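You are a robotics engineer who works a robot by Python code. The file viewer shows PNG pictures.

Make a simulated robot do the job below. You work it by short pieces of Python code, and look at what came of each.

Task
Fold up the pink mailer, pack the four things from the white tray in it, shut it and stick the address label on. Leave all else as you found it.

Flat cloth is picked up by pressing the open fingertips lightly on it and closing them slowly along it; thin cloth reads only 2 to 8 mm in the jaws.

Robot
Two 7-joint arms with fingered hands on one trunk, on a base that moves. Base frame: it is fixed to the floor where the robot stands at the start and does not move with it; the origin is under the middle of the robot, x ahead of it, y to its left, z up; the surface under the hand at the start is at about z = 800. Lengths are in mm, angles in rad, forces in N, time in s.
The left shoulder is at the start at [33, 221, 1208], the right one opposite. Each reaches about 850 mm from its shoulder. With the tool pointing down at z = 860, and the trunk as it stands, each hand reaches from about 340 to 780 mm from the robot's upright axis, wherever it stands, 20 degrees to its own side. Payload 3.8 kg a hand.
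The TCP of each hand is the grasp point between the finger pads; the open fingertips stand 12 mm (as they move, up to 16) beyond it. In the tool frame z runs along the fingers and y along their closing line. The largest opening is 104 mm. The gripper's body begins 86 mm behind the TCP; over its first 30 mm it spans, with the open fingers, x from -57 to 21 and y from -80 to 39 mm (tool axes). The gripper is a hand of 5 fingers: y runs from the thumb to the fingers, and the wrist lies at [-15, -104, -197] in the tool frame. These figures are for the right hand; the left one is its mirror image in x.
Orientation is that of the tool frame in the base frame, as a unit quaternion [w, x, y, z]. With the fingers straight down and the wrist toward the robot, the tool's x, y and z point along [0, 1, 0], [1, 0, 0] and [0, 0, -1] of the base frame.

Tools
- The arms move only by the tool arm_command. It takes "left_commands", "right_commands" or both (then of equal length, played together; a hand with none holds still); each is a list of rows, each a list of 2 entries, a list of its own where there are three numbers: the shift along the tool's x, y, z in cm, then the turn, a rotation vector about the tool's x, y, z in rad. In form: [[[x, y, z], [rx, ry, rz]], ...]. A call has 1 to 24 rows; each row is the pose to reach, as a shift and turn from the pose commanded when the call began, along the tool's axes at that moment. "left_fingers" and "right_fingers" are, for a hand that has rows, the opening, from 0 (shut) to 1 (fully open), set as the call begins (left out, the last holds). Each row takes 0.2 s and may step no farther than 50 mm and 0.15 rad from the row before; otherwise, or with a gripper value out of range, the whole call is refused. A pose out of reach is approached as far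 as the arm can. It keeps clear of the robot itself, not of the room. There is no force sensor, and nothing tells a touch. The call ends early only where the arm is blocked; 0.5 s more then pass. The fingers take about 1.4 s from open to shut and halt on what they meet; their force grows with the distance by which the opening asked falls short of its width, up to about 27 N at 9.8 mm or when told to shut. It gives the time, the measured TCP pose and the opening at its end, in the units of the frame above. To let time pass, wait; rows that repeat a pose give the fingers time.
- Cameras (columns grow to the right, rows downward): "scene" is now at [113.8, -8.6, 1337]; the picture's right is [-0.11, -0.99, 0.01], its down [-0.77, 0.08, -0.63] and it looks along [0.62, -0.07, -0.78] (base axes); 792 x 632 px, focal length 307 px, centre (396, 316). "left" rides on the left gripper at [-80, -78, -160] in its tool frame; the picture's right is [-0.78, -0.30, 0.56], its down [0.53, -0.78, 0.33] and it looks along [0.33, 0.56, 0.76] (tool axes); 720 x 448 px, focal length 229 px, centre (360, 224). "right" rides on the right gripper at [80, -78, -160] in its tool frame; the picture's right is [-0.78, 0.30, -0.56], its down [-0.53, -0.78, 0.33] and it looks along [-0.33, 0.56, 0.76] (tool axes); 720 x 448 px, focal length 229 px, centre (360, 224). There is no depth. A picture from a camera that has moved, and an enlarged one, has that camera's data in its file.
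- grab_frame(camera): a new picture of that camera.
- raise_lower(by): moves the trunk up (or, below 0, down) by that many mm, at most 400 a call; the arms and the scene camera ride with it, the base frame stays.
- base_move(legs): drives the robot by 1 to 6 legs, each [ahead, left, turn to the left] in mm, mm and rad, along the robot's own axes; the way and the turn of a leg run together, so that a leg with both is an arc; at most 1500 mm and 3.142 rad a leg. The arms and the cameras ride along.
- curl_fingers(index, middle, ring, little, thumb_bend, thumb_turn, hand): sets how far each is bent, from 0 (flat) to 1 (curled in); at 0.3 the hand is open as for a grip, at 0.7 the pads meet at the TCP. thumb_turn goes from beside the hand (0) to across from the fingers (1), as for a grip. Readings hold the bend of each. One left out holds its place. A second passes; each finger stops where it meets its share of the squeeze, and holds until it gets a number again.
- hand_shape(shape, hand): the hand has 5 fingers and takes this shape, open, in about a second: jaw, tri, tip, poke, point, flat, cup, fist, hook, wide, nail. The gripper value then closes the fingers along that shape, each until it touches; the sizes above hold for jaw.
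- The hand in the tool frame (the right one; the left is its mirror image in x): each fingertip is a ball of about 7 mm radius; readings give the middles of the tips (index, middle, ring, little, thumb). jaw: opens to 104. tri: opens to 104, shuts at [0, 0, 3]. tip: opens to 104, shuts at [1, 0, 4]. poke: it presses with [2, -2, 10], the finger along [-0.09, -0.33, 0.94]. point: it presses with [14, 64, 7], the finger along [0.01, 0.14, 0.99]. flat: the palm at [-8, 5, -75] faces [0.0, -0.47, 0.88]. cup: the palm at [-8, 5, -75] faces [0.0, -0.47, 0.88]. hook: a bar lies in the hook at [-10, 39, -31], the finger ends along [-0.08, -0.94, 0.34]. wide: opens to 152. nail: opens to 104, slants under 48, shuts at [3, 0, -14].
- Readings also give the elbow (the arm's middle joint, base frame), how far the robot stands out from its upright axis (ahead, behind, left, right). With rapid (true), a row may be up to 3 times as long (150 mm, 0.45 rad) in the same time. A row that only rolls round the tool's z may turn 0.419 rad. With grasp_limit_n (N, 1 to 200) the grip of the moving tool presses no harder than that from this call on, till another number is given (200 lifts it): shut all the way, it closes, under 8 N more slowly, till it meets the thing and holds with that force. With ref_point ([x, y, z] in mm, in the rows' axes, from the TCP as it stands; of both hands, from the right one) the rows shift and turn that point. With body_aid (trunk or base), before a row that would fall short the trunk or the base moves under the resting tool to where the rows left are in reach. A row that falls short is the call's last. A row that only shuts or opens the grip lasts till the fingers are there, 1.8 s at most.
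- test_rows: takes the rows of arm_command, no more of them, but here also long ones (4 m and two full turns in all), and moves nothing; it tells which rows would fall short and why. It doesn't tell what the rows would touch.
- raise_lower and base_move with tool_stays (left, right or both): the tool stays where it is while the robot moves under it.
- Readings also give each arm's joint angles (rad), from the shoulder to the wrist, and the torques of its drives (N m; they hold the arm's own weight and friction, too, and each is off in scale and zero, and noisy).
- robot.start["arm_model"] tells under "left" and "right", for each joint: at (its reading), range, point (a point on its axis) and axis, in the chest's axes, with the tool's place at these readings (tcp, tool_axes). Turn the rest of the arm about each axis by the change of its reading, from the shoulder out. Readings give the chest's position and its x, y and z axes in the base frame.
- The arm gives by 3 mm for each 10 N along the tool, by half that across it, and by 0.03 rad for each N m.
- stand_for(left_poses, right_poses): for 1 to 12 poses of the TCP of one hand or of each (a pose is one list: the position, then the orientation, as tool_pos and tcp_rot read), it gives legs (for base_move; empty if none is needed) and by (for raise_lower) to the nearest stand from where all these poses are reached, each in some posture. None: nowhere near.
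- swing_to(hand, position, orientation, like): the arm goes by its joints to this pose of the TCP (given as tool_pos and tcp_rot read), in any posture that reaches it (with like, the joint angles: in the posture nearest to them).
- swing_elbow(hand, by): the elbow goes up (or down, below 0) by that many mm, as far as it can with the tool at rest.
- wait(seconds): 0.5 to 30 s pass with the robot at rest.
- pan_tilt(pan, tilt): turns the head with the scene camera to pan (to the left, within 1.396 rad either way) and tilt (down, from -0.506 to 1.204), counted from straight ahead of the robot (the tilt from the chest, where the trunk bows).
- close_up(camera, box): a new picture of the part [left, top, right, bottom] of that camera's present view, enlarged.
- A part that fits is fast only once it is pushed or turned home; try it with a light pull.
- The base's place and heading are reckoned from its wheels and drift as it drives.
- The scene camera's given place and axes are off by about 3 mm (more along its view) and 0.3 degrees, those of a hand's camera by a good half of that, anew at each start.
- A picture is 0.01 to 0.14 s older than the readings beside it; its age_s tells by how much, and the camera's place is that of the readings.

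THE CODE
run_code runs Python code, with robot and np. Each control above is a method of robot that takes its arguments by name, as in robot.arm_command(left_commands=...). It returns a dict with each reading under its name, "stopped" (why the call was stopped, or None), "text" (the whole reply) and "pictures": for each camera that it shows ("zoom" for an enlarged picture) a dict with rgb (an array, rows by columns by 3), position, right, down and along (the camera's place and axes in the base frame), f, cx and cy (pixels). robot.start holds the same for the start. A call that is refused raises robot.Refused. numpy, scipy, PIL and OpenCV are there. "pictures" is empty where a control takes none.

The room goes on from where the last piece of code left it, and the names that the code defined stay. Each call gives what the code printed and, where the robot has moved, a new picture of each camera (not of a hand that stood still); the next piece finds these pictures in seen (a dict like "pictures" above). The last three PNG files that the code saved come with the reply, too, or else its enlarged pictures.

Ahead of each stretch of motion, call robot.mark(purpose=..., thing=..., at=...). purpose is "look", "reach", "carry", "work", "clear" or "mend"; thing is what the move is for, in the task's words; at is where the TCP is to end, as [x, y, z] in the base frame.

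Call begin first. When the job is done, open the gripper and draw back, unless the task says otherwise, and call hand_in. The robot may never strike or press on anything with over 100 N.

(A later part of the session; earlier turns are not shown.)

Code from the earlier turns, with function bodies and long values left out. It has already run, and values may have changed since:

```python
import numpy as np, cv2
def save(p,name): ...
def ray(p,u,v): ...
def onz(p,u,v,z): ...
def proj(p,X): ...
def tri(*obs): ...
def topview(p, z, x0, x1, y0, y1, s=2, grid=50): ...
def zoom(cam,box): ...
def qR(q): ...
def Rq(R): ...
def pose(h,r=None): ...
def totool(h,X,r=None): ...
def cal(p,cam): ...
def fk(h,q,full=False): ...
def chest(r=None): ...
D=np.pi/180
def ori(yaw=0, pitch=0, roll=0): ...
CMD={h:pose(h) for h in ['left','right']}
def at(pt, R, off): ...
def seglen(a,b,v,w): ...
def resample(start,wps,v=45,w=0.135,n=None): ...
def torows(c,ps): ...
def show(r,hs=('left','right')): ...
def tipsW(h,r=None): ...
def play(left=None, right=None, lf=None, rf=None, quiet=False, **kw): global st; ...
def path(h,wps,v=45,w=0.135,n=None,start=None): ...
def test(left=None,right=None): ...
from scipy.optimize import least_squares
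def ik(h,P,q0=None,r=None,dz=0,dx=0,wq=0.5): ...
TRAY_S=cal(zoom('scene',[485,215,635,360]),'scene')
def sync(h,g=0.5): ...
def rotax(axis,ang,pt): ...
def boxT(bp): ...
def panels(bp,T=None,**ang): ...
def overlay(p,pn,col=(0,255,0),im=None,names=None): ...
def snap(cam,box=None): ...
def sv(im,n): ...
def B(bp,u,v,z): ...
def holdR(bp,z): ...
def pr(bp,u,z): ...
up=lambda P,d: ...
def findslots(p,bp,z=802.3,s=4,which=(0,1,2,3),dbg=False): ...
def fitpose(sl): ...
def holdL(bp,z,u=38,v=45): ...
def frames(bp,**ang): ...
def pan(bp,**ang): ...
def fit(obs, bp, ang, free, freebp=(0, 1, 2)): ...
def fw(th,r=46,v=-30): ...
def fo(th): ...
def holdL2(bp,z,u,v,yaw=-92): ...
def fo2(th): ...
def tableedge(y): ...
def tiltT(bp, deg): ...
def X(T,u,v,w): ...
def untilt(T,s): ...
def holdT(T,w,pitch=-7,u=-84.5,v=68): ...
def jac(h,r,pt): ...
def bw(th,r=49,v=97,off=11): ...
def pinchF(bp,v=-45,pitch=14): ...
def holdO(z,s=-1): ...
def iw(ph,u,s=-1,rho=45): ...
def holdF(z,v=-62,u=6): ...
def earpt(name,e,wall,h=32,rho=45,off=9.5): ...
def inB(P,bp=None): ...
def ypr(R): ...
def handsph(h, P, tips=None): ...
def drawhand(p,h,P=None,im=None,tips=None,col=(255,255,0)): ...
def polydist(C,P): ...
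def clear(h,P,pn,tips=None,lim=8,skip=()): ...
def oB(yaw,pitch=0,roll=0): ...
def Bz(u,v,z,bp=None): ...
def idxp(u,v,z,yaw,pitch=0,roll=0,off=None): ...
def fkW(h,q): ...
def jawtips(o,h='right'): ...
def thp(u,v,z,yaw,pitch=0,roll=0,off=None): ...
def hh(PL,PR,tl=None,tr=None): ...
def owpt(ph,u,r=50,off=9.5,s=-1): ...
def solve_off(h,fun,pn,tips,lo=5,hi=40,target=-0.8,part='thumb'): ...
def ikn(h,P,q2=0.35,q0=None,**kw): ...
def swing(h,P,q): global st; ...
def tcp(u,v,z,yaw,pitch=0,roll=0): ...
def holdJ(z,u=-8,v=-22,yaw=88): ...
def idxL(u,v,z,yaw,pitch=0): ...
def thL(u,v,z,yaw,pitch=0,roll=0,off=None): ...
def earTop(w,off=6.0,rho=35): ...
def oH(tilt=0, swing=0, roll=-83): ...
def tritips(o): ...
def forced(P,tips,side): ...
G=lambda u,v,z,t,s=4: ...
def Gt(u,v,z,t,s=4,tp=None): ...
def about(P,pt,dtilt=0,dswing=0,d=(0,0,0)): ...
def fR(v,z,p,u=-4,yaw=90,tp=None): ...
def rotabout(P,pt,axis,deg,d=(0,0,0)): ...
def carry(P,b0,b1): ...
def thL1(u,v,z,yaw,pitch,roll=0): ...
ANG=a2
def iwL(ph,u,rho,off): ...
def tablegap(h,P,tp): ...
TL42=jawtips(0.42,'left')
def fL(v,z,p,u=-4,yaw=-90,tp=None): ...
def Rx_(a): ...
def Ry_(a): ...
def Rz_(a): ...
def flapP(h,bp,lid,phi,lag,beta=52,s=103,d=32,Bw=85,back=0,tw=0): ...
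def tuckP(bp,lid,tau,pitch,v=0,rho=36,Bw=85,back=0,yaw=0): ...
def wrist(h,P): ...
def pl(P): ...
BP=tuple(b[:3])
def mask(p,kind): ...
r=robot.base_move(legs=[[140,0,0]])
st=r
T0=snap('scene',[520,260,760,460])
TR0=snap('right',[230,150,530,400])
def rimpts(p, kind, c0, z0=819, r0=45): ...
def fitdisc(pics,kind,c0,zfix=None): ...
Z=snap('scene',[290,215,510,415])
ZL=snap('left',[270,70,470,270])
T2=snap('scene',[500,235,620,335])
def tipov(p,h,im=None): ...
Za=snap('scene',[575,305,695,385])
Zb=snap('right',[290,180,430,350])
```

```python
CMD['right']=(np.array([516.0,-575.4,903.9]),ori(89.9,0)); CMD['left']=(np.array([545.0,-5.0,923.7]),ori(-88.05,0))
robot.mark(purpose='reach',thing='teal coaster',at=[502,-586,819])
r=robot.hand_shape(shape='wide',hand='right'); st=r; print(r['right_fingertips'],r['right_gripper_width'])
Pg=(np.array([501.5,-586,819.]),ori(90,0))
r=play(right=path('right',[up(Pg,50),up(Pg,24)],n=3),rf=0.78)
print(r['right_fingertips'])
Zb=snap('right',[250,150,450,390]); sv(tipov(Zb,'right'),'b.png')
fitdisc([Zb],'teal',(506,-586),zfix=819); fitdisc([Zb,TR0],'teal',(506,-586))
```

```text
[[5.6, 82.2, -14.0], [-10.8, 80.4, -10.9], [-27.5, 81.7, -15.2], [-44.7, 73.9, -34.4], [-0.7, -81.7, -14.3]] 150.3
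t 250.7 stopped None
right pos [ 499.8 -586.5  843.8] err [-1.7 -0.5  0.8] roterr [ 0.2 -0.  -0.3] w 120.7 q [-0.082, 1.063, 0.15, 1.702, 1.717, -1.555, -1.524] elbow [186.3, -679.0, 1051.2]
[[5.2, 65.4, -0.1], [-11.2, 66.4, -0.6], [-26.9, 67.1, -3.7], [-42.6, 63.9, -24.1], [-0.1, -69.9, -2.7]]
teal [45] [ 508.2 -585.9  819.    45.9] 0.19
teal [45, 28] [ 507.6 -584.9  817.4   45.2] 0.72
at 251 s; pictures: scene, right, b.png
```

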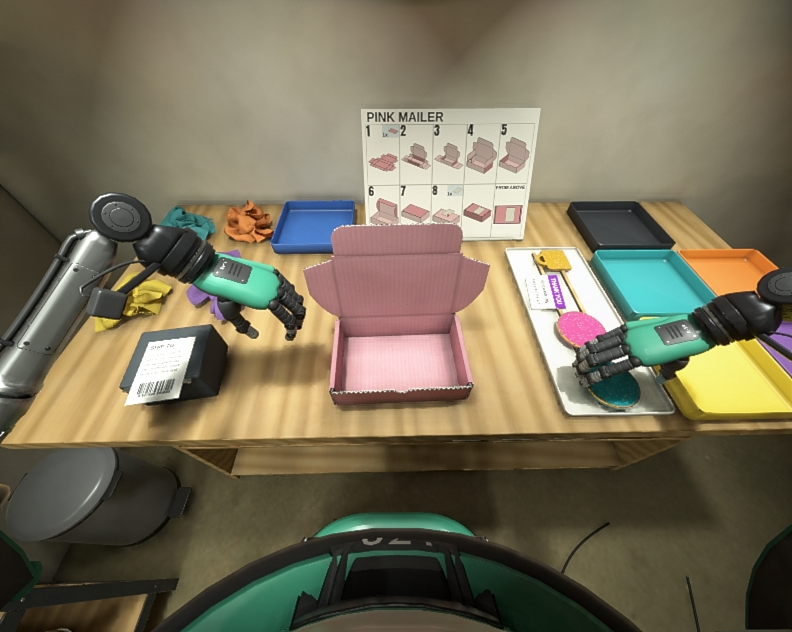

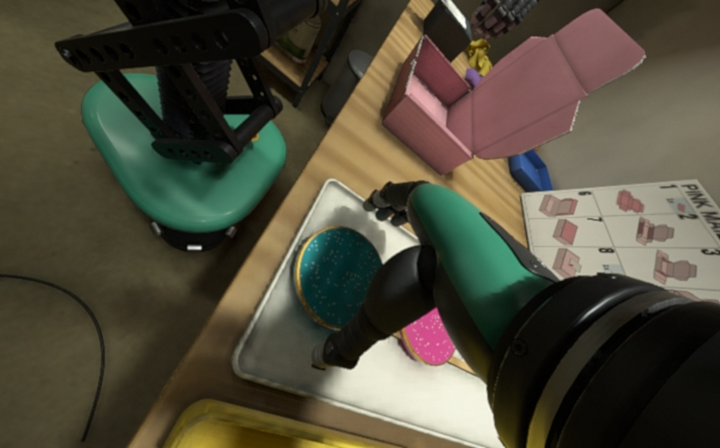

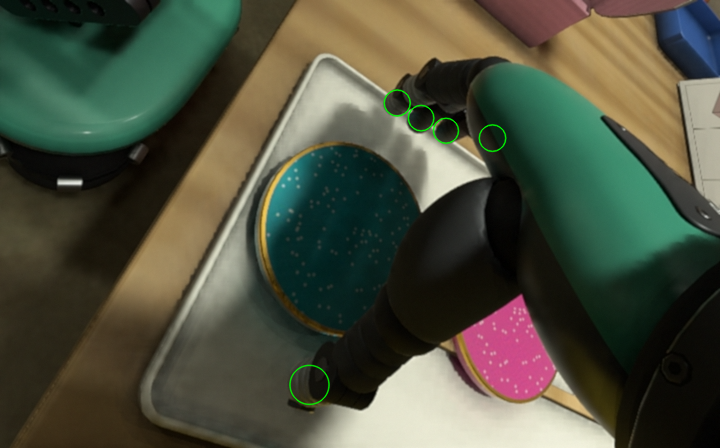

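```python
Pg=(np.array([504.5,-585.0,818.0]),ori(90,0))
r=play(right=path('right',[Pg],n=3),rf=0.72,quiet=True)
r=play(right=[Pg],rf=0.0,grasp_limit_n=12)
print(np.array(r['right_fingertips']).round(1),tipsW('right').round(0))
Zb=snap('right',[250,150,450,390]); sv(tipov(Zb,'right'),'b.png')
Za=snap('scene',[560,330,680,425]); sv(Za['rgb'],'a.png')
```

```text
t 252.9 stopped None
right pos [ 502.2 -584.2  819.3] err [-2.3  0.8  1.3] roterr [ 0.2 -0.  -0.3] w 92.3 q [-0.047, 1.031, 0.084, 1.655, 1.681, -1.529, -1.56] elbow [187.2, -671.1, 1041.5]
[[  6.2  51.8   5. ]
 [-10.8  51.4   3.8]
 [-26.8  47.3  -0.4]
 [-43.   53.8 -16.9]
 [  0.7 -54.7   2.7]] [[ 496. -532.  815.]
 [ 513. -533.  816.]
 [ 529. -537.  820.]
 [ 546. -531.  836.]
 [ 501. -639.  816.]]
at 253 s; pictures: scene, right, b.png, a.png
```

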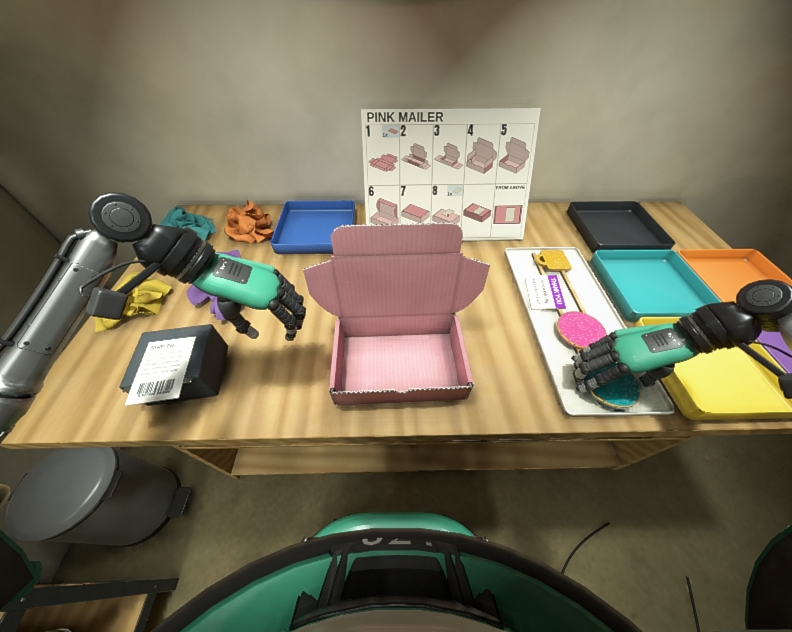

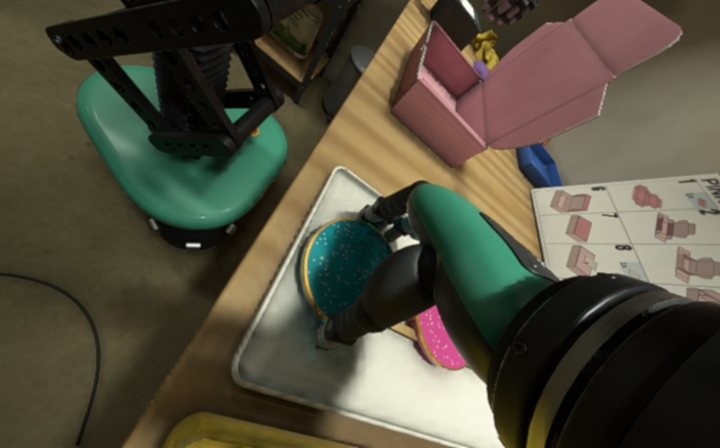

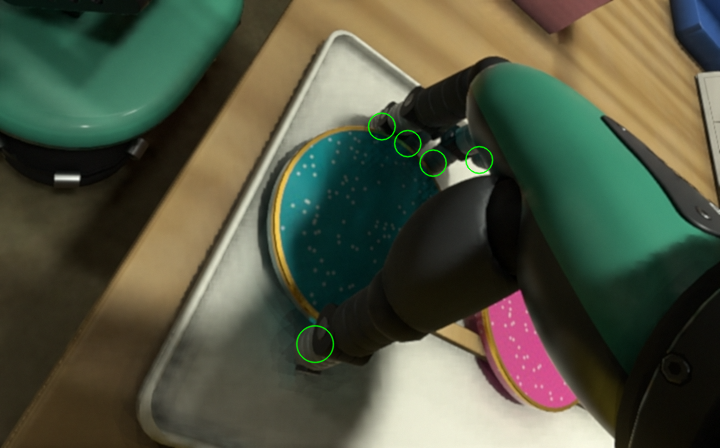

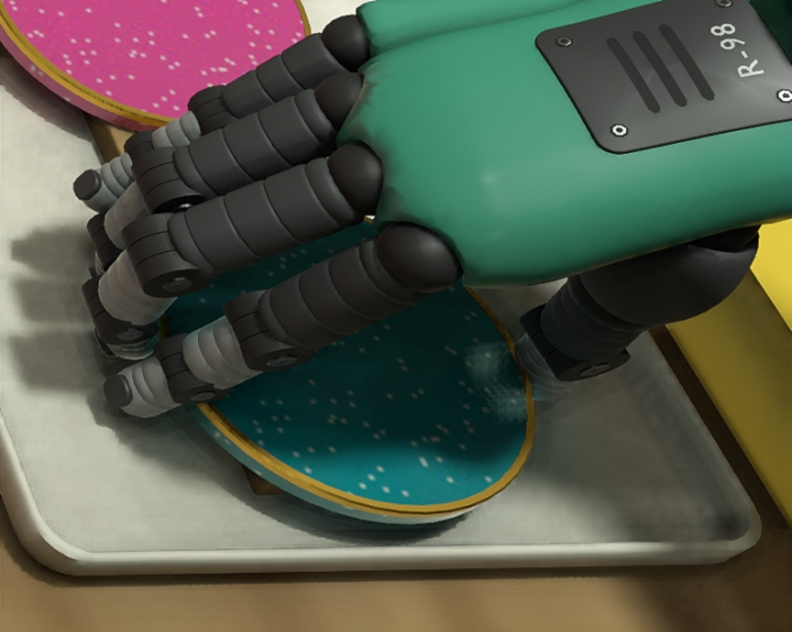

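```python
ANG.update(B=84.5,F=85,lid=-1.5); pnB=pan(BP,**ANG)
TG=np.array(st['right_fingertips']); TGo=TG.copy(); TGo[:4,1]+=7; TGo[4,1]-=7
Pd=tcp(-1,0,14.5,90,0)
wps=[up(Pg,12),up(Pg,50),(Pg[0]+[8,70,88],Pg[1]),tcp(-6,-150,102,90),tcp(-3,-40,98,90),tcp(-1,-4,72,90),tcp(-1,0,45,90)]
pR=[up(Pg,8)]+path('right',wps[1:],v=42,start=up(Pg,8))
q=None
for P in pR+[Pd]:
    q,e,pts=ik('right',P,q0=q); print(inB(P[0]).round(0),clear('right',P,pnB,TGo,lim=15),hh(CMD['left'],P,TL42,TGo),q.round(2),round(e,1))
```

```text
[[ -65. -374.   24.]] {} ('middle', 'middle', 457.4) [-0.04  1.04  0.09  1.66  1.69 -1.54 -1.55] 0.0
[[ -65. -374.   62.]] {} ('middle', 'middle', 450.9) [-0.06  1.08  0.16  1.72  1.73 -1.59 -1.49] 0.0
[[ -60. -343.   83.]] {} ('middle', 'middle', 417.6) [-0.02  1.08  0.14  1.81  1.74 -1.58 -1.38] 0.0
[[ -54. -309.  101.]] {} ('middle', 'middle', 382.2) [ 0.05  1.08  0.08  1.9   1.73 -1.57 -1.26] 0.0
[[ -44. -273.  103.]] {} ('middle', 'middle', 344.5) [ 0.18  1.03 -0.04  1.93  1.68 -1.56 -1.17] 0.0
[[ -32. -236.  103.]] {} ('middle', 'middle', 306.4) [ 0.3   0.95 -0.17  1.95  1.61 -1.56 -1.09] 0.0
[[ -21. -198.  103.]] {} ('middle', 'middle', 268.5) [ 0.4   0.87 -0.27  1.95  1.54 -1.57 -1.02] 0.0
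[[ -10. -161.  102.]] {} ('middle', 'middle', 230.9) [ 0.49  0.78 -0.37  1.94  1.47 -1.58 -0.96] 0.0
[[  -5. -123.  101.]] {} ('middle', 'middle', 192.8) [ 0.54  0.7  -0.45  1.94  1.4  -1.57 -0.89] 0.0
[[ -4. -85. 100.]] {} ('middle', 'middle', 154.5) [ 0.59  0.62 -0.52  1.94  1.33 -1.56 -0.82] 0.0
[[ -3. -46.  98.]] {} ('middle', 'middle', 116.5) [ 0.63  0.53 -0.6   1.92  1.26 -1.55 -0.76] 0.0
[[ -2. -13.  79.]] {} ('middle', 'middle', 88.6) [ 0.63  0.46 -0.67  1.87  1.19 -1.5  -0.74] 0.0
[[-1.  0. 45.]] {} ('middle', 'middle', 88.1) [ 0.6   0.43 -0.71  1.81  1.14 -1.44 -0.78] 0.0
[[-1.  0. 14.]] {'floor': ('indexT', 1.1)} ('middle', 'middle', 103.2) [ 0.56  0.43 -0.73  1.76  1.12 -1.38 -0.84] 0.0
at 253 s; pictures: none, as the robot has not moved
```

```python
robot.mark(purpose='carry',thing='teal coaster',at=[float(x) for x in Pd[0]])
r=play(right=[up(Pg,8),up(Pg,28)])
if r['right_gripper_width']>88:
    r=play(right=path('right',wps[1:],v=42)+[tcp(-1,0,27,90)])
Zb=snap('right',[250,120,480,400]); sv(tipov(Zb,'right'),'b.png')
Z=snap('scene',[300,280,500,420]); sv(Z['rgb'],'a.png')
print(np.array(r['right_fingertips']).round(1))
```

```text
t 253.8 stopped None
right pos [ 502.4 -585.2  847.2] err [-2.1 -0.2  1.2] roterr [ 0.1 -0.  -0.2] w 93.6 q [-0.063, 1.061, 0.14, 1.7, 1.716, -1.562, -1.515] elbow [187.8, -678.3, 1051.1]
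t 256.6 stopped None
right pos [ 550.2 -208.5  831.6] err [-0.3  0.2  2.3] roterr [-0.   0.1  0. ] w 89.7 q [0.611, 0.452, -0.757, 1.784, 1.155, -1.379, -0.796] elbow [333.6, -532.9, 966.6]
[[  6.   50.7   5.4]
 [-10.8  51.4   3.8]
 [-26.9  48.3   0.2]
 [-41.4  47.5 -14.3]
 [  0.2 -51.1   3.2]]
at 257 s; pictures: scene, right, b.png, a.png
```

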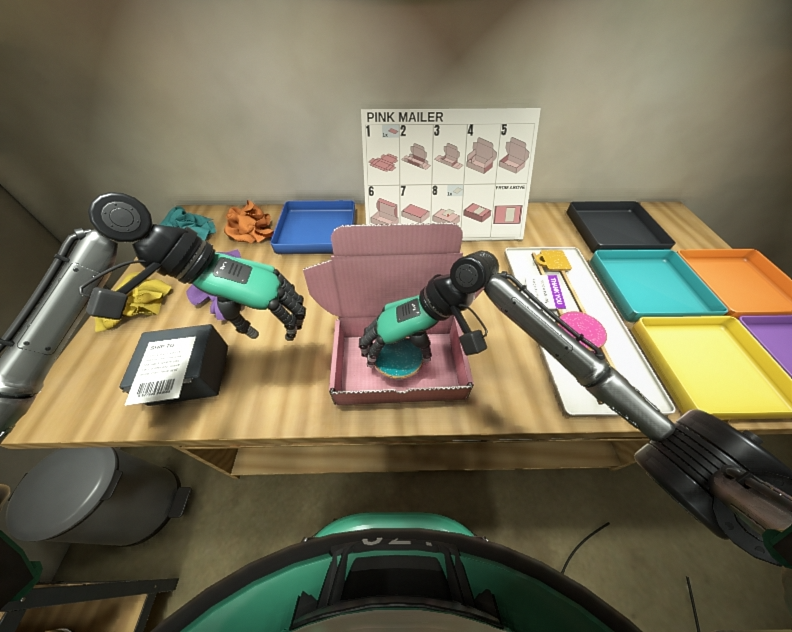

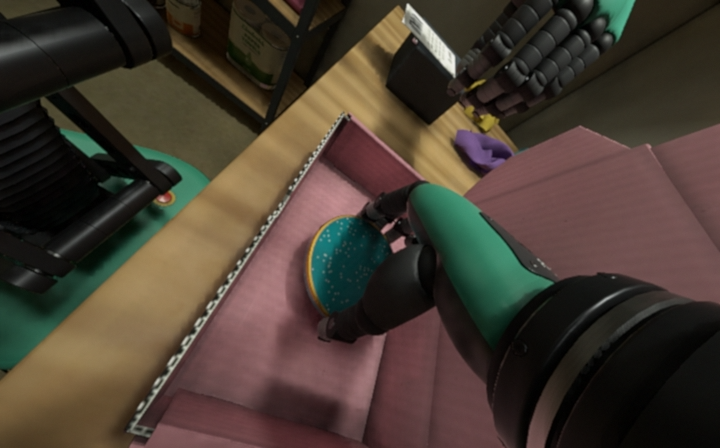

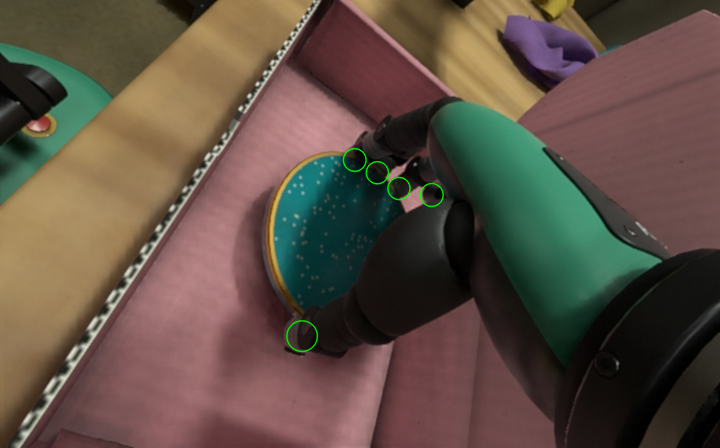

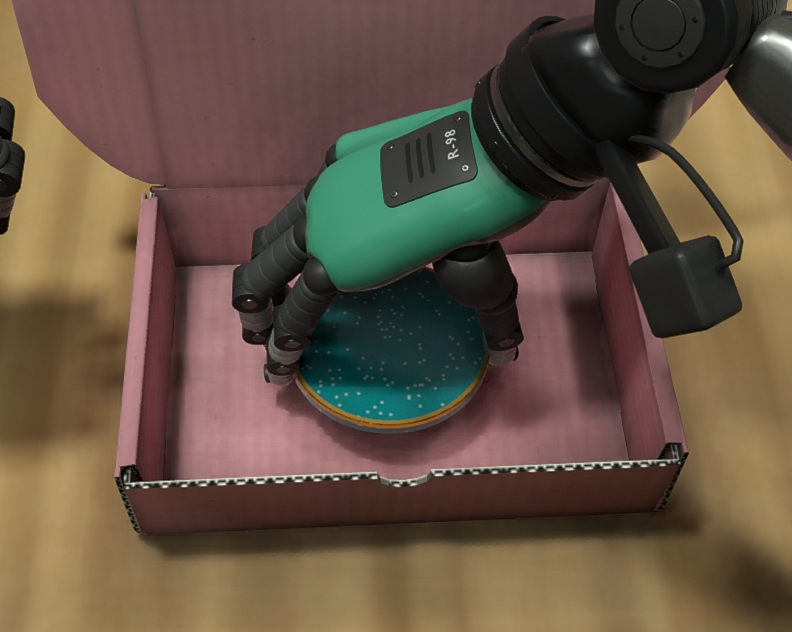

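```python
Pd=tcp(3,0,11.5,90,0)
r=play(right=path('right',[Pd],n=3))
robot.mark(purpose='clear',thing='teal coaster',at=[float(x) for x in up(Pd,80)[0]])
r=play(right=[Pd],rf=0.74,quiet=True)
Z=snap('scene',[300,280,500,420]); sv(Z['rgb'],'a.png')
Pp=(np.array([622.0,-577.5,818.0]),ori(90,0))
wps=[tcp(1,0,62,90),tcp(0,-30,92,90),tcp(5,-150,100,90),(Pp[0]+[-15,70,85],Pp[1]),up(Pp,50),up(Pp,26)]
robot.mark(purpose='reach',thing='pink coaster',at=[float(x) for x in Pp[0]])
TW=np.array(r['right_fingertips']); pR=path('right',wps,v=45)
print([clear('right',P,pnB,TW,lim=10) for P in pR])
if not any(min([x[1] for x in clear('right',P,pnB,TW,lim=10).values()]+[99])<4 for P in pR):
    r=play(right=pR)
    Zb=snap('right',[250,150,450,390]); sv(tipov(Zb,'right'),'b.png')
    fitdisc([Zb],'pink',(625,-578),zfix=819)
    Z=snap('scene',[300,280,500,420]); sv(Z['rgb'],'a.png')
```

```text
t 257.7 stopped None
right pos [ 553.7 -208.9  816.7] err [-0.8 -0.3  2.9] roterr [-0.   0.1  0. ] w 90.7 q [0.6, 0.445, -0.766, 1.744, 1.148, -1.353, -0.831] elbow [331.2, -532.1, 964.9]
[{}, {}, {}, {}, {}, {}, {}, {}, {}, {}, {}]
t 261.9 stopped None
right pos [ 619.8 -576.8  845.2] err [-2.2  0.7  1.2] roterr [ 0.2 -0.1 -0.2] w 110.2 q [0.653, 0.867, -0.349, 1.206, 1.564, -1.656, -1.583] elbow [308.8, -640.1, 1041.7]
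pink [39] [ 623.  -577.1  819.    45.3] 0.14
at 262 s; pictures: scene, right, b.png, a.png
```

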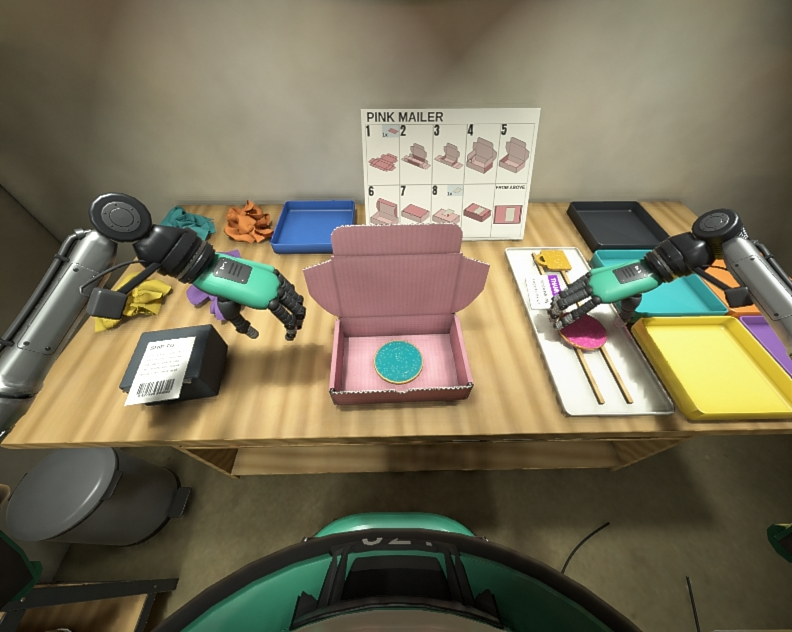

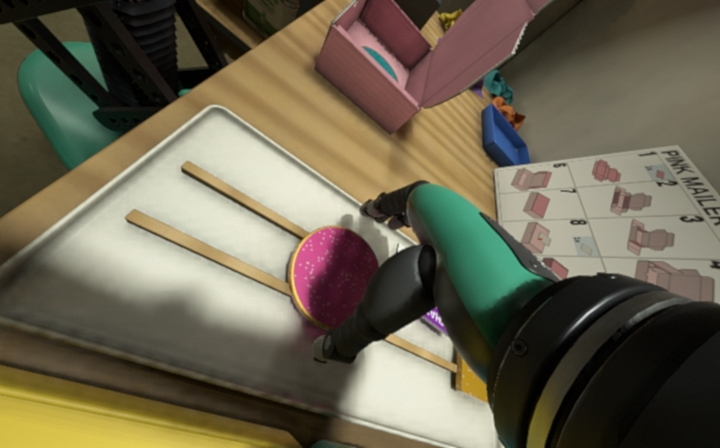

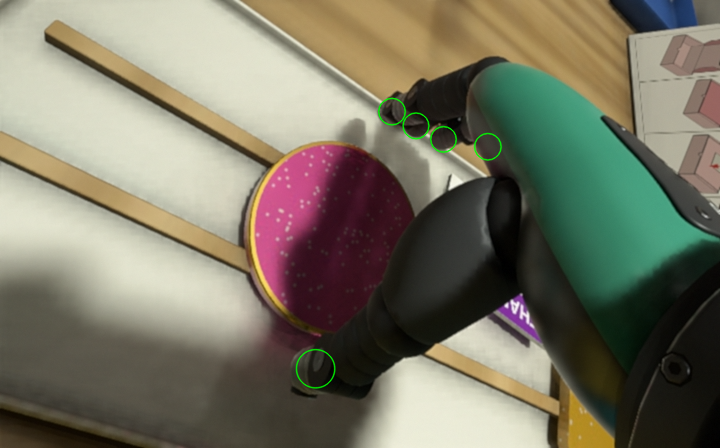

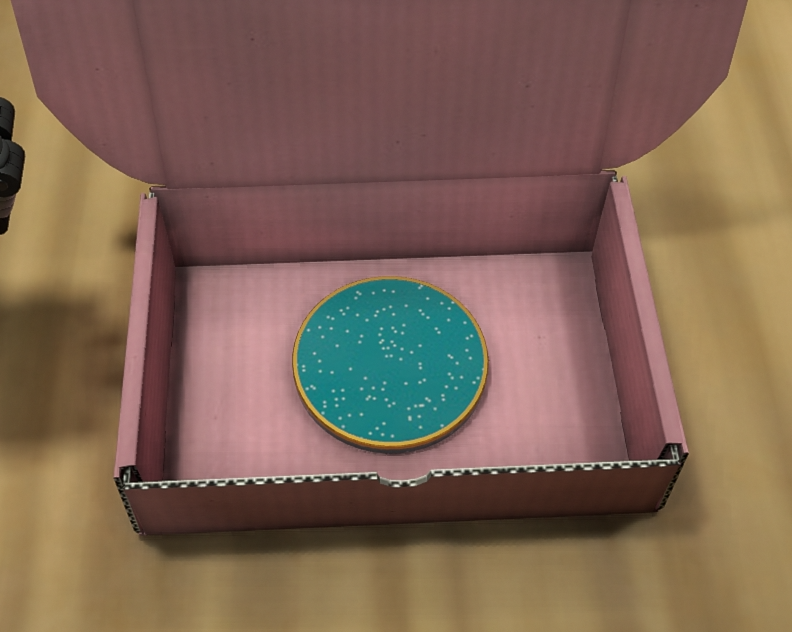

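```python
c1=fitdisc([Z],'teal',(553,-208),zfix=811); print(inB([c1[0],c1[1],811]))
Pp=(np.array([620.0,-577.3,818.0]),ori(90,0))
r=play(right=path('right',[Pp],n=3),quiet=True)
r=play(right=[Pp],rf=0.0,grasp_limit_n=12)
print(np.array(r['right_fingertips']).round(1))
Pd=tcp(2,0,18,90,0)
if 86<r['right_gripper_width']<97:
    robot.mark(purpose='carry',thing='pink coaster',at=[float(x) for x in Pd[0]])
    r=play(right=[up(Pp,8),up(Pp,28)])
    if r['right_gripper_width']>86:
        wps=[up(Pp,50),(Pp[0]+[-15,70,88],Pp[1]),tcp(3,-150,102,90),tcp(1,-40,98,90),tcp(2,-4,72,90),tcp(2,0,48,90)]
        r=play(right=path('right',wps,v=42)+[tcp(2,0,32,90)])
Zb=snap('right',[250,120,480,400]); sv(tipov(Zb,'right'),'b.png')
Z=snap('scene',[300,280,500,420]); sv(Z['rgb'],'a.png')
print(np.array(r['right_fingertips']).round(1))
```

```text
teal [88] [ 560.1 -208.   819.    44.6] 0.12
[[8.61635726 0.32954922 8.7       ]]
t 263.9 stopped None
right pos [ 619.2 -577.3  819.1] err [-0.8  0.   1.1] roterr [ 0.1 -0.2 -0.3] w 99.2 q [0.628, 0.846, -0.358, 1.173, 1.545, -1.62, -1.625] elbow [304.6, -633.9, 1038.2]
[[  6.7  54.    4. ]
 [-11.   48.1   4.2]
 [-27.4  48.2  -0.6]
 [-43.6  45.2 -14.2]
 [ -0.2 -59.2   1. ]]
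[[  6.7  54.    4. ]
 [-11.   48.1   4.2]
 [-27.4  48.2  -0.6]
 [-43.6  45.2 -14.2]
 [ -0.2 -59.2   1. ]]
at 264 s; pictures: scene, right, b.png, a.png
```

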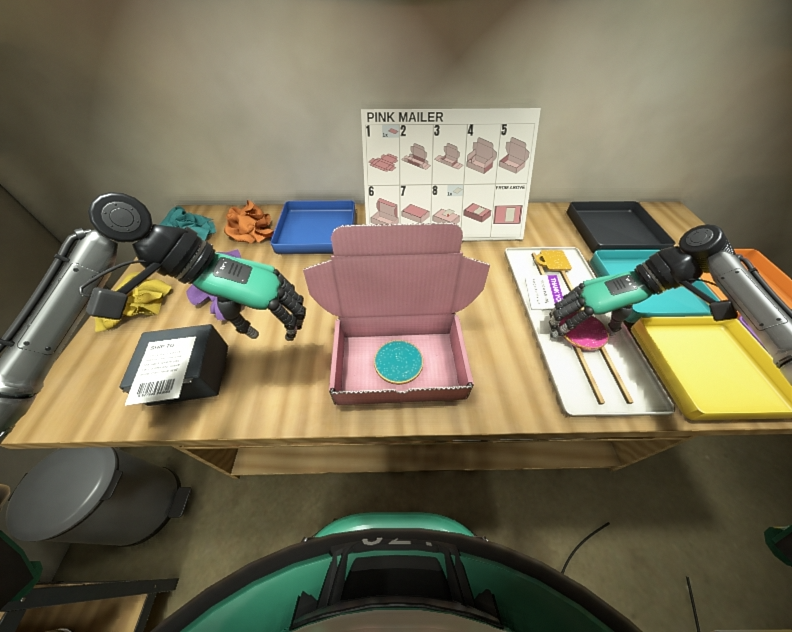

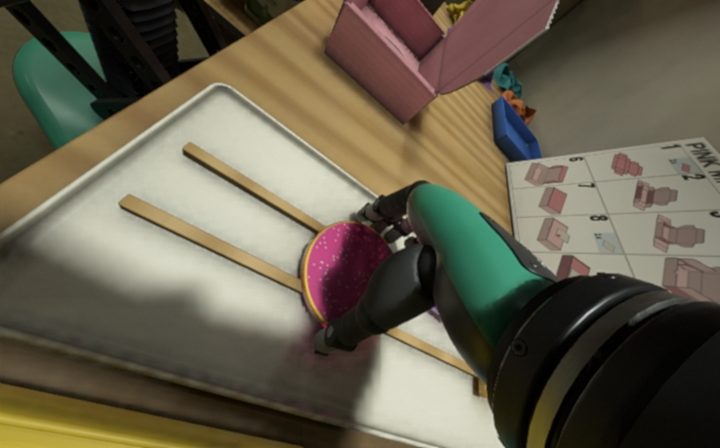

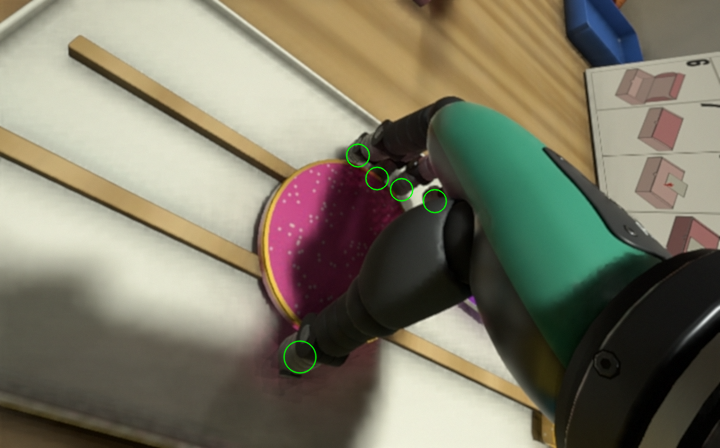

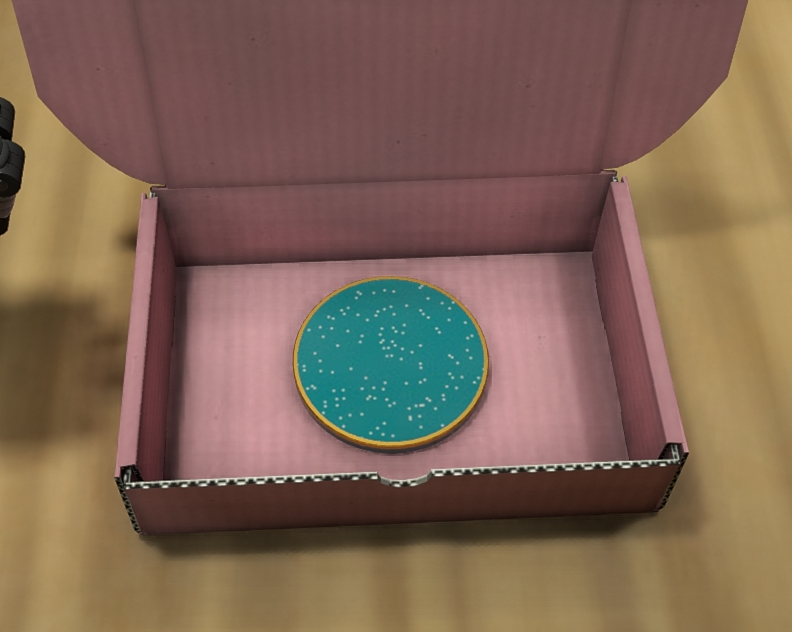

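```python
r=robot.grab_frame(camera='right'); print([k for k in r.keys()])
if 'right_gripper_width' not in r: r=robot.wait(seconds=0.5)
st=r if 'right_tool_pos' in r else st
print(r['right_gripper_width'],np.array(r['right_fingertips']).round(1))
Zb=snap('right',[250,120,480,400]); sv(tipov(Zb,'right'),'b.png')
Za=snap('scene',[535,280,655,375]); sv(Za['rgb'],'a.png')
```

```text
['stopped', 'text', 'taken', 'pictures']
91.1 [[  6.3  49.    6.3]
 [-11.5  47.4   3.6]
 [-27.8  45.3  -0.2]
 [-43.   47.1 -14. ]
 [ -0.4 -55.1   2.8]]
at 265 s; pictures: scene, right, b.png, a.png
```

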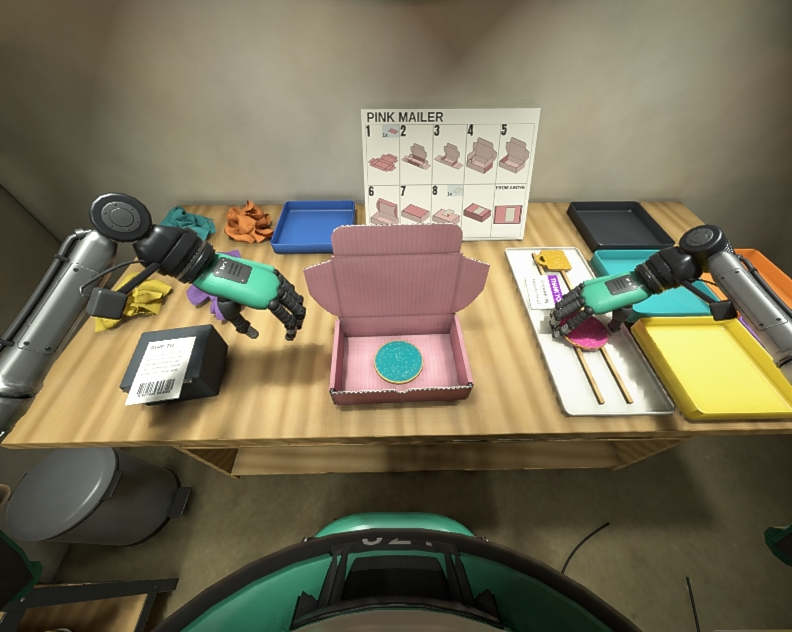

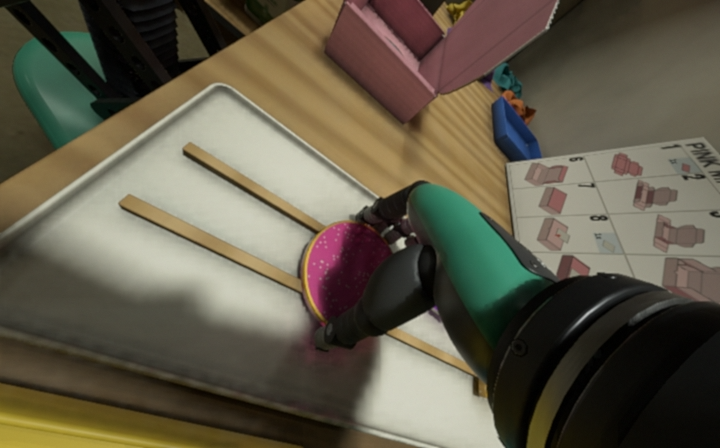

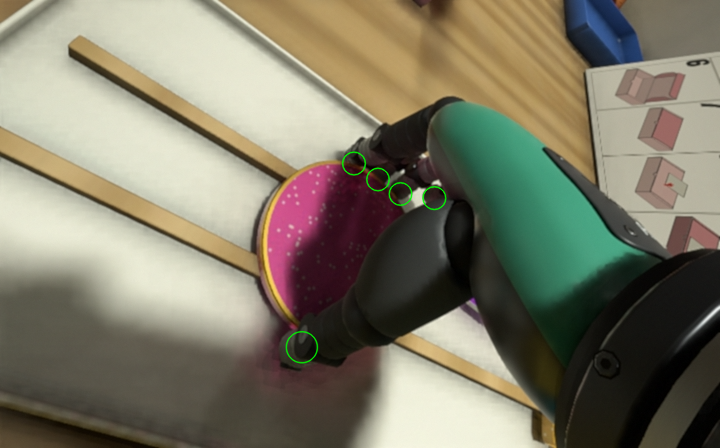

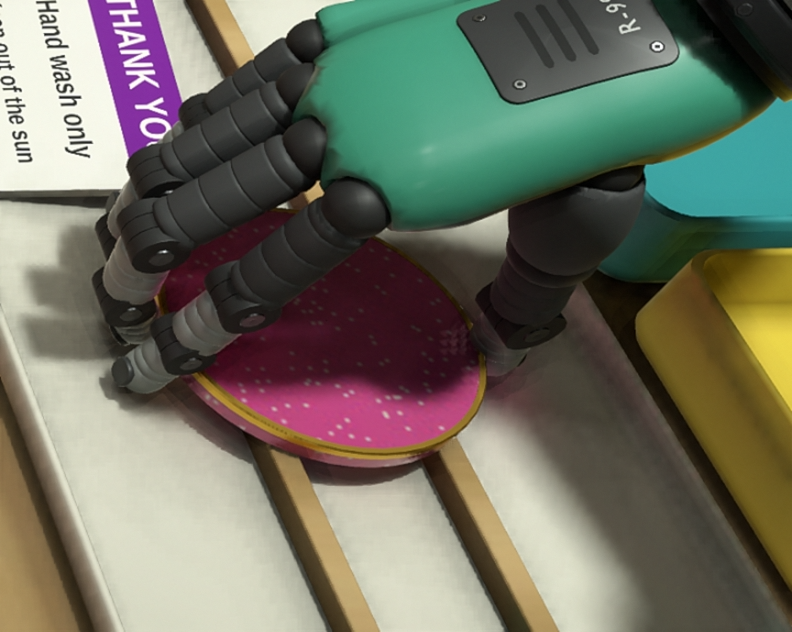

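```python
Pd=tcp(3,0,17,90,0)
robot.mark(purpose='carry',thing='pink coaster',at=[float(x) for x in Pd[0]])
wps=[up(Pp,50),(Pp[0]+[-15,70,88],Pp[1]),tcp(3,-150,102,90),tcp(2,-40,98,90),tcp(3,-4,72,90),tcp(3,1,48,90)]
r=play(right=[up(Pp,8)]+path('right',wps,v=42,start=up(Pp,8))+[tcp(3,1,30,90)])
Zb=snap('right',[250,120,480,400]); sv(tipov(Zb,'right'),'b.png')
Z=snap('scene',[300,280,500,420]); sv(Z['rgb'],'a.png')
ZL=snap('left',[300,90,440,230]); sv(ZL['rgb'],'c.png')
print(np.array(r['right_fingertips']).round(1))
```

```text
t 267.6 stopped None
right pos [ 555.2 -206.3  834.8] err [0.7 1.3 2.5] roterr [ 0.1  0.1 -0.2] w 90.8 q [0.621, 0.445, -0.754, 1.773, 1.154, -1.382, -0.792] elbow [336.7, -529.3, 966.7]
[[  7.   45.9   5.5]
 [-11.7  45.6   3.6]
 [-26.9  44.6  -0.4]
 [-42.   44.  -12.4]
 [ -0.6 -55.4   2.9]]
at 268 s; pictures: scene, right, b.png, a.png, c.png
```

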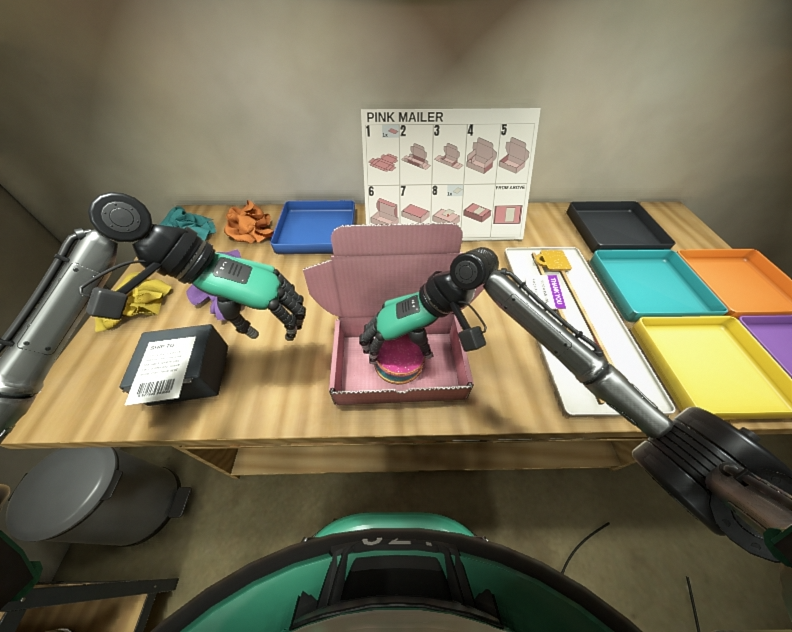

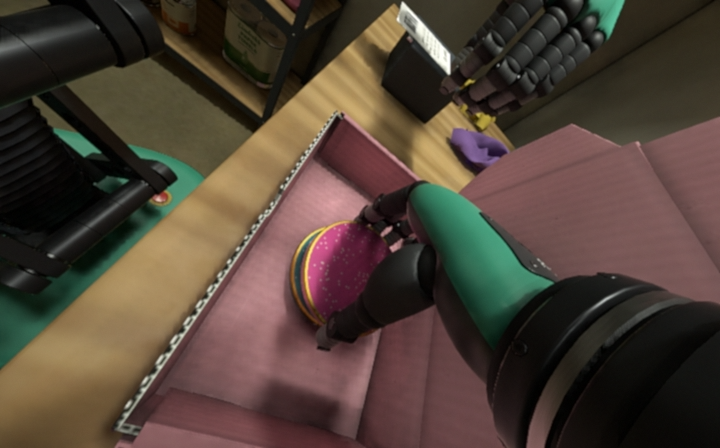

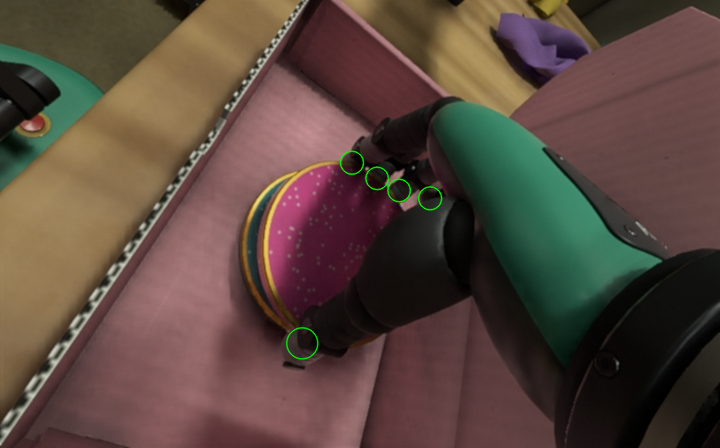

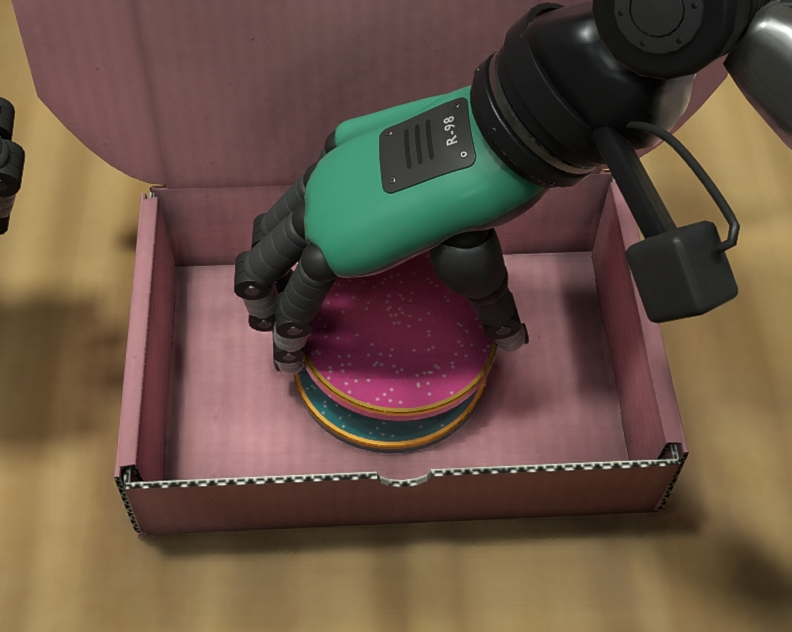

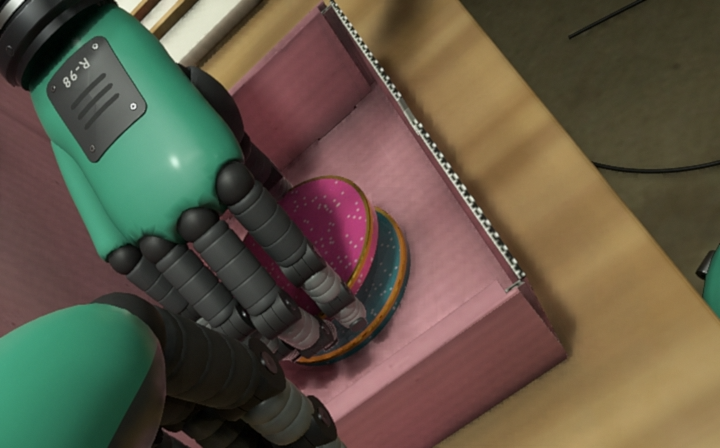

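```python
Pd=tcp(2,3,15.5,90,0)
r=play(right=path('right',[Pd],n=3))
robot.mark(purpose='clear',thing='pink coaster',at=[float(x) for x in up(Pd,80)[0]])
r=play(right=[Pd],rf=0.74,quiet=True)
Z=snap('scene',[300,280,500,420]); sv(Z['rgb'],'a.png')
T3=snap('scene',[500,235,620,335])
sv(np.hstack([topview(T2,818,660,900,-680,-470,s=3)]),'b.png')
for n,px,z in [('mNR',(474,210),818),('mFR',(416,97),818),('mFL',(274,97),818),('mNL',(328,213),818),('handle',(236,150),818),('rimfar',(300,80),812),('cFL',(175,262),807),('cFR',(376,254),820),('cNR',(436,462),819),('cNL',(216,465),807)]:
    print(n,onz(T2,*px,z).round(1))
for n,a,b in [('card FL',(170,140),(175,262)),('card NL',(188,251),(216,465)),('card FR',(289,134),(376,254)),('card NR',(318,245),(436,462)),('mug NR',(350,113),(474,210)),('mug FR',(318,49),(416,97)),('mug FL',(233,49),(274,97)),('rail far',(200,59),(219,112))]:
    print(n,tri((TRAY_S,*a),(T2,*b)))
```

```text
t 268.6 stopped None
right pos [ 553.6 -206.5  821.4] err [ 0.2 -0.9  3.6] roterr [ 0.1  0.1 -0.2] w 90.8 q [0.602, 0.443, -0.764, 1.756, 1.141, -1.356, -0.812] elbow [331.3, -531.3, 965.9]
mNR [ 806.7 -622.7  818. ]
mFR [ 871.9 -623.2  818. ]
mFL [ 871.9 -566.8  818. ]
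mNL [ 805.  -567.3  818. ]
handle [ 840.4 -542.8  818. ]
rimfar [ 889.7 -584.9  812. ]
cFL [ 790.1 -509.5  807. ]
cFR [ 781.  -576.6  820. ]
cNR [ 682.5 -564.7  819. ]
cNL [ 691.2 -497.4  807. ]
card FL (array([ 790.84832343, -509.7551004 ,  806.13337598]), [0.3, 0.3])
card NL (array([ 697.30798508, -501.0656495 ,  799.10168425]), [0.8, 0.8])
card FR (array([ 786.38408658, -580.2103425 ,  814.4899311 ]), [0.4, 0.4])
card NR (array([ 687.74612266, -568.99080455,  812.47820303]), [0.4, 0.4])
mug NR (array([ 819.25317504, -632.09097726,  805.78918242]), [0.7, 0.7])
mug FR (array([ 874.04782916, -624.36543081,  815.81062592]), [0.5, 0.5])
mug FL (array([ 876.44352748, -569.31215277,  813.96445243]), [0.4, 0.4])
rail far (array([ 876.35564282, -549.85264493,  806.28196597]), [0.5, 0.5])
at 270 s; pictures: scene, right, a.png, b.png
```

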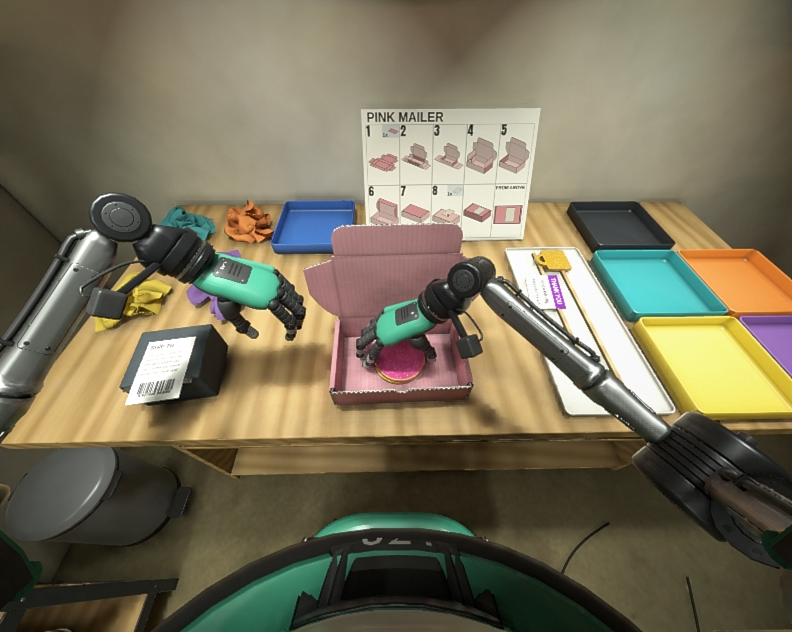

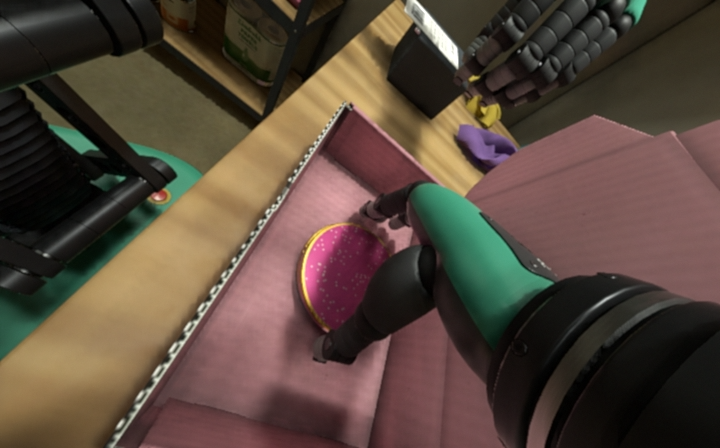

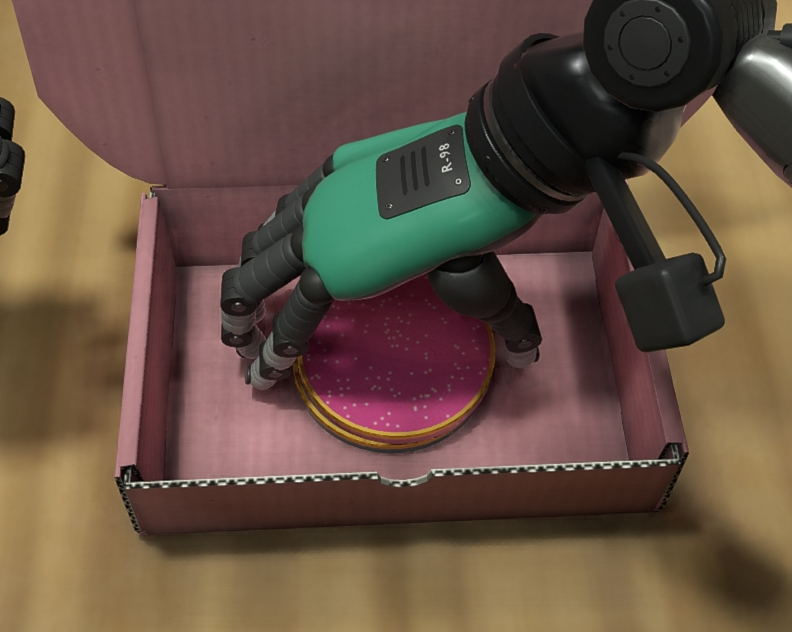

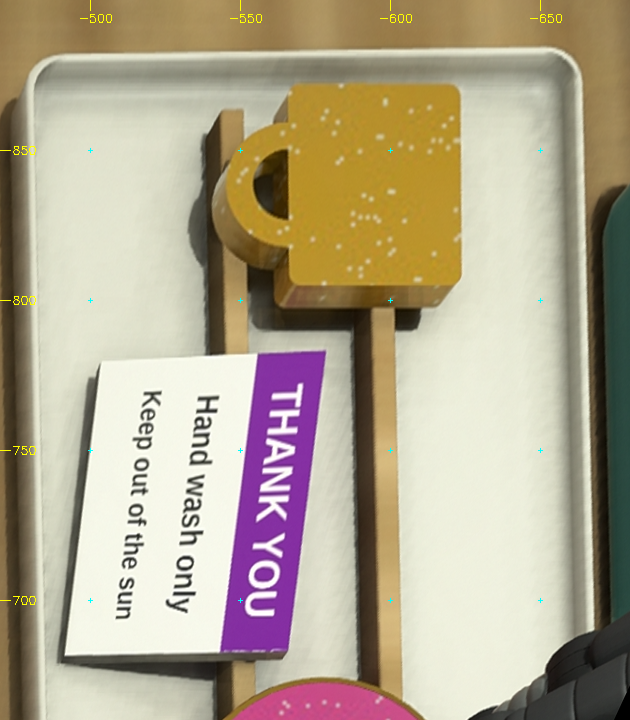

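```python
Pm=(np.array([836.0,-588.0,819.0]),ori(0,0))
wps=[tcp(1,2,64,90),tcp(0,-30,94,88),tcp(5,-170,104,66),(np.array([640,-510,905.]),ori(38)),(np.array([770,-578,890.]),ori(10)),up(Pm,44),up(Pm,26)]
TW=np.array(st['right_fingertips']); pR=path('right',wps,v=45)
q=None
for P in pR:
    q,e,pts=ik('right',P,q0=q); print(P[0].round(0),clear('right',P,pnB,TW,lim=15),q.round(2),round(e,1))
test(right=pR+[Pm])
```

```text
[ 552. -207.  862.] {} [ 0.65  0.45 -0.74  1.82  1.17 -1.43 -0.74] 0.0
[ 553. -236.  894.] {} [ 0.66  0.52 -0.67  1.9   1.24 -1.49 -0.7 ] 0.0
[ 556. -279.  899.] {} [ 0.59  0.63 -0.57  1.97  1.26 -1.46 -0.66] 0.0
[ 560. -323.  902.] {} [ 0.5   0.73 -0.46  2.02  1.28 -1.43 -0.62] 0.0
[ 564. -367.  905.] {'lid': ('littleT', 13.6), 'dR': ('littleT', 8.6)} [ 0.41  0.83 -0.34  2.04  1.32 -1.39 -0.59] 0.0
[ 579. -403.  906.] {'dR': ('littleT', 0.3)} [ 0.36  0.88 -0.26  2.02  1.32 -1.35 -0.55] 0.0
[ 597. -435.  906.] {} [ 0.34  0.9  -0.2   1.97  1.3  -1.32 -0.51] 0.0
[ 616. -468.  905.] {} [ 0.33  0.92 -0.16  1.91  1.27 -1.29 -0.45] 0.0
[ 635. -500.  905.] {} [ 0.34  0.92 -0.13  1.84  1.23 -1.26 -0.4 ] 0.0
[ 665. -523.  902.] {} [ 0.42  0.89 -0.17  1.73  1.15 -1.25 -0.33] 0.0
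[ 700. -542.  898.] {} [ 0.53  0.83 -0.22  1.6   1.05 -1.23 -0.27] 0.0
[ 736. -560.  894.] {} [ 0.64  0.77 -0.27  1.45  0.95 -1.21 -0.2 ] 0.0
[ 771. -578.  889.] {} [ 0.77  0.7  -0.31  1.27  0.85 -1.17 -0.14] 0.0
[ 812. -584.  873.] {} [ 0.91  0.59 -0.37  1.01  0.75 -1.09 -0.12] 0.0
[ 836. -588.  845.] {} [ 1.01  0.5  -0.4   0.76  0.69 -0.97 -0.13] 0.0
every row is in reach
right fingertips at the last pose, as now bent (base frame): [[892.0, -583.0, 818.0], [897.0, -600.0, 819.0], [898.0, -617.0, 823.0], [895.0, -632.0, 843.0], [770.0, -588.0, 822.0]]
at 270 s; pictures: scene
```

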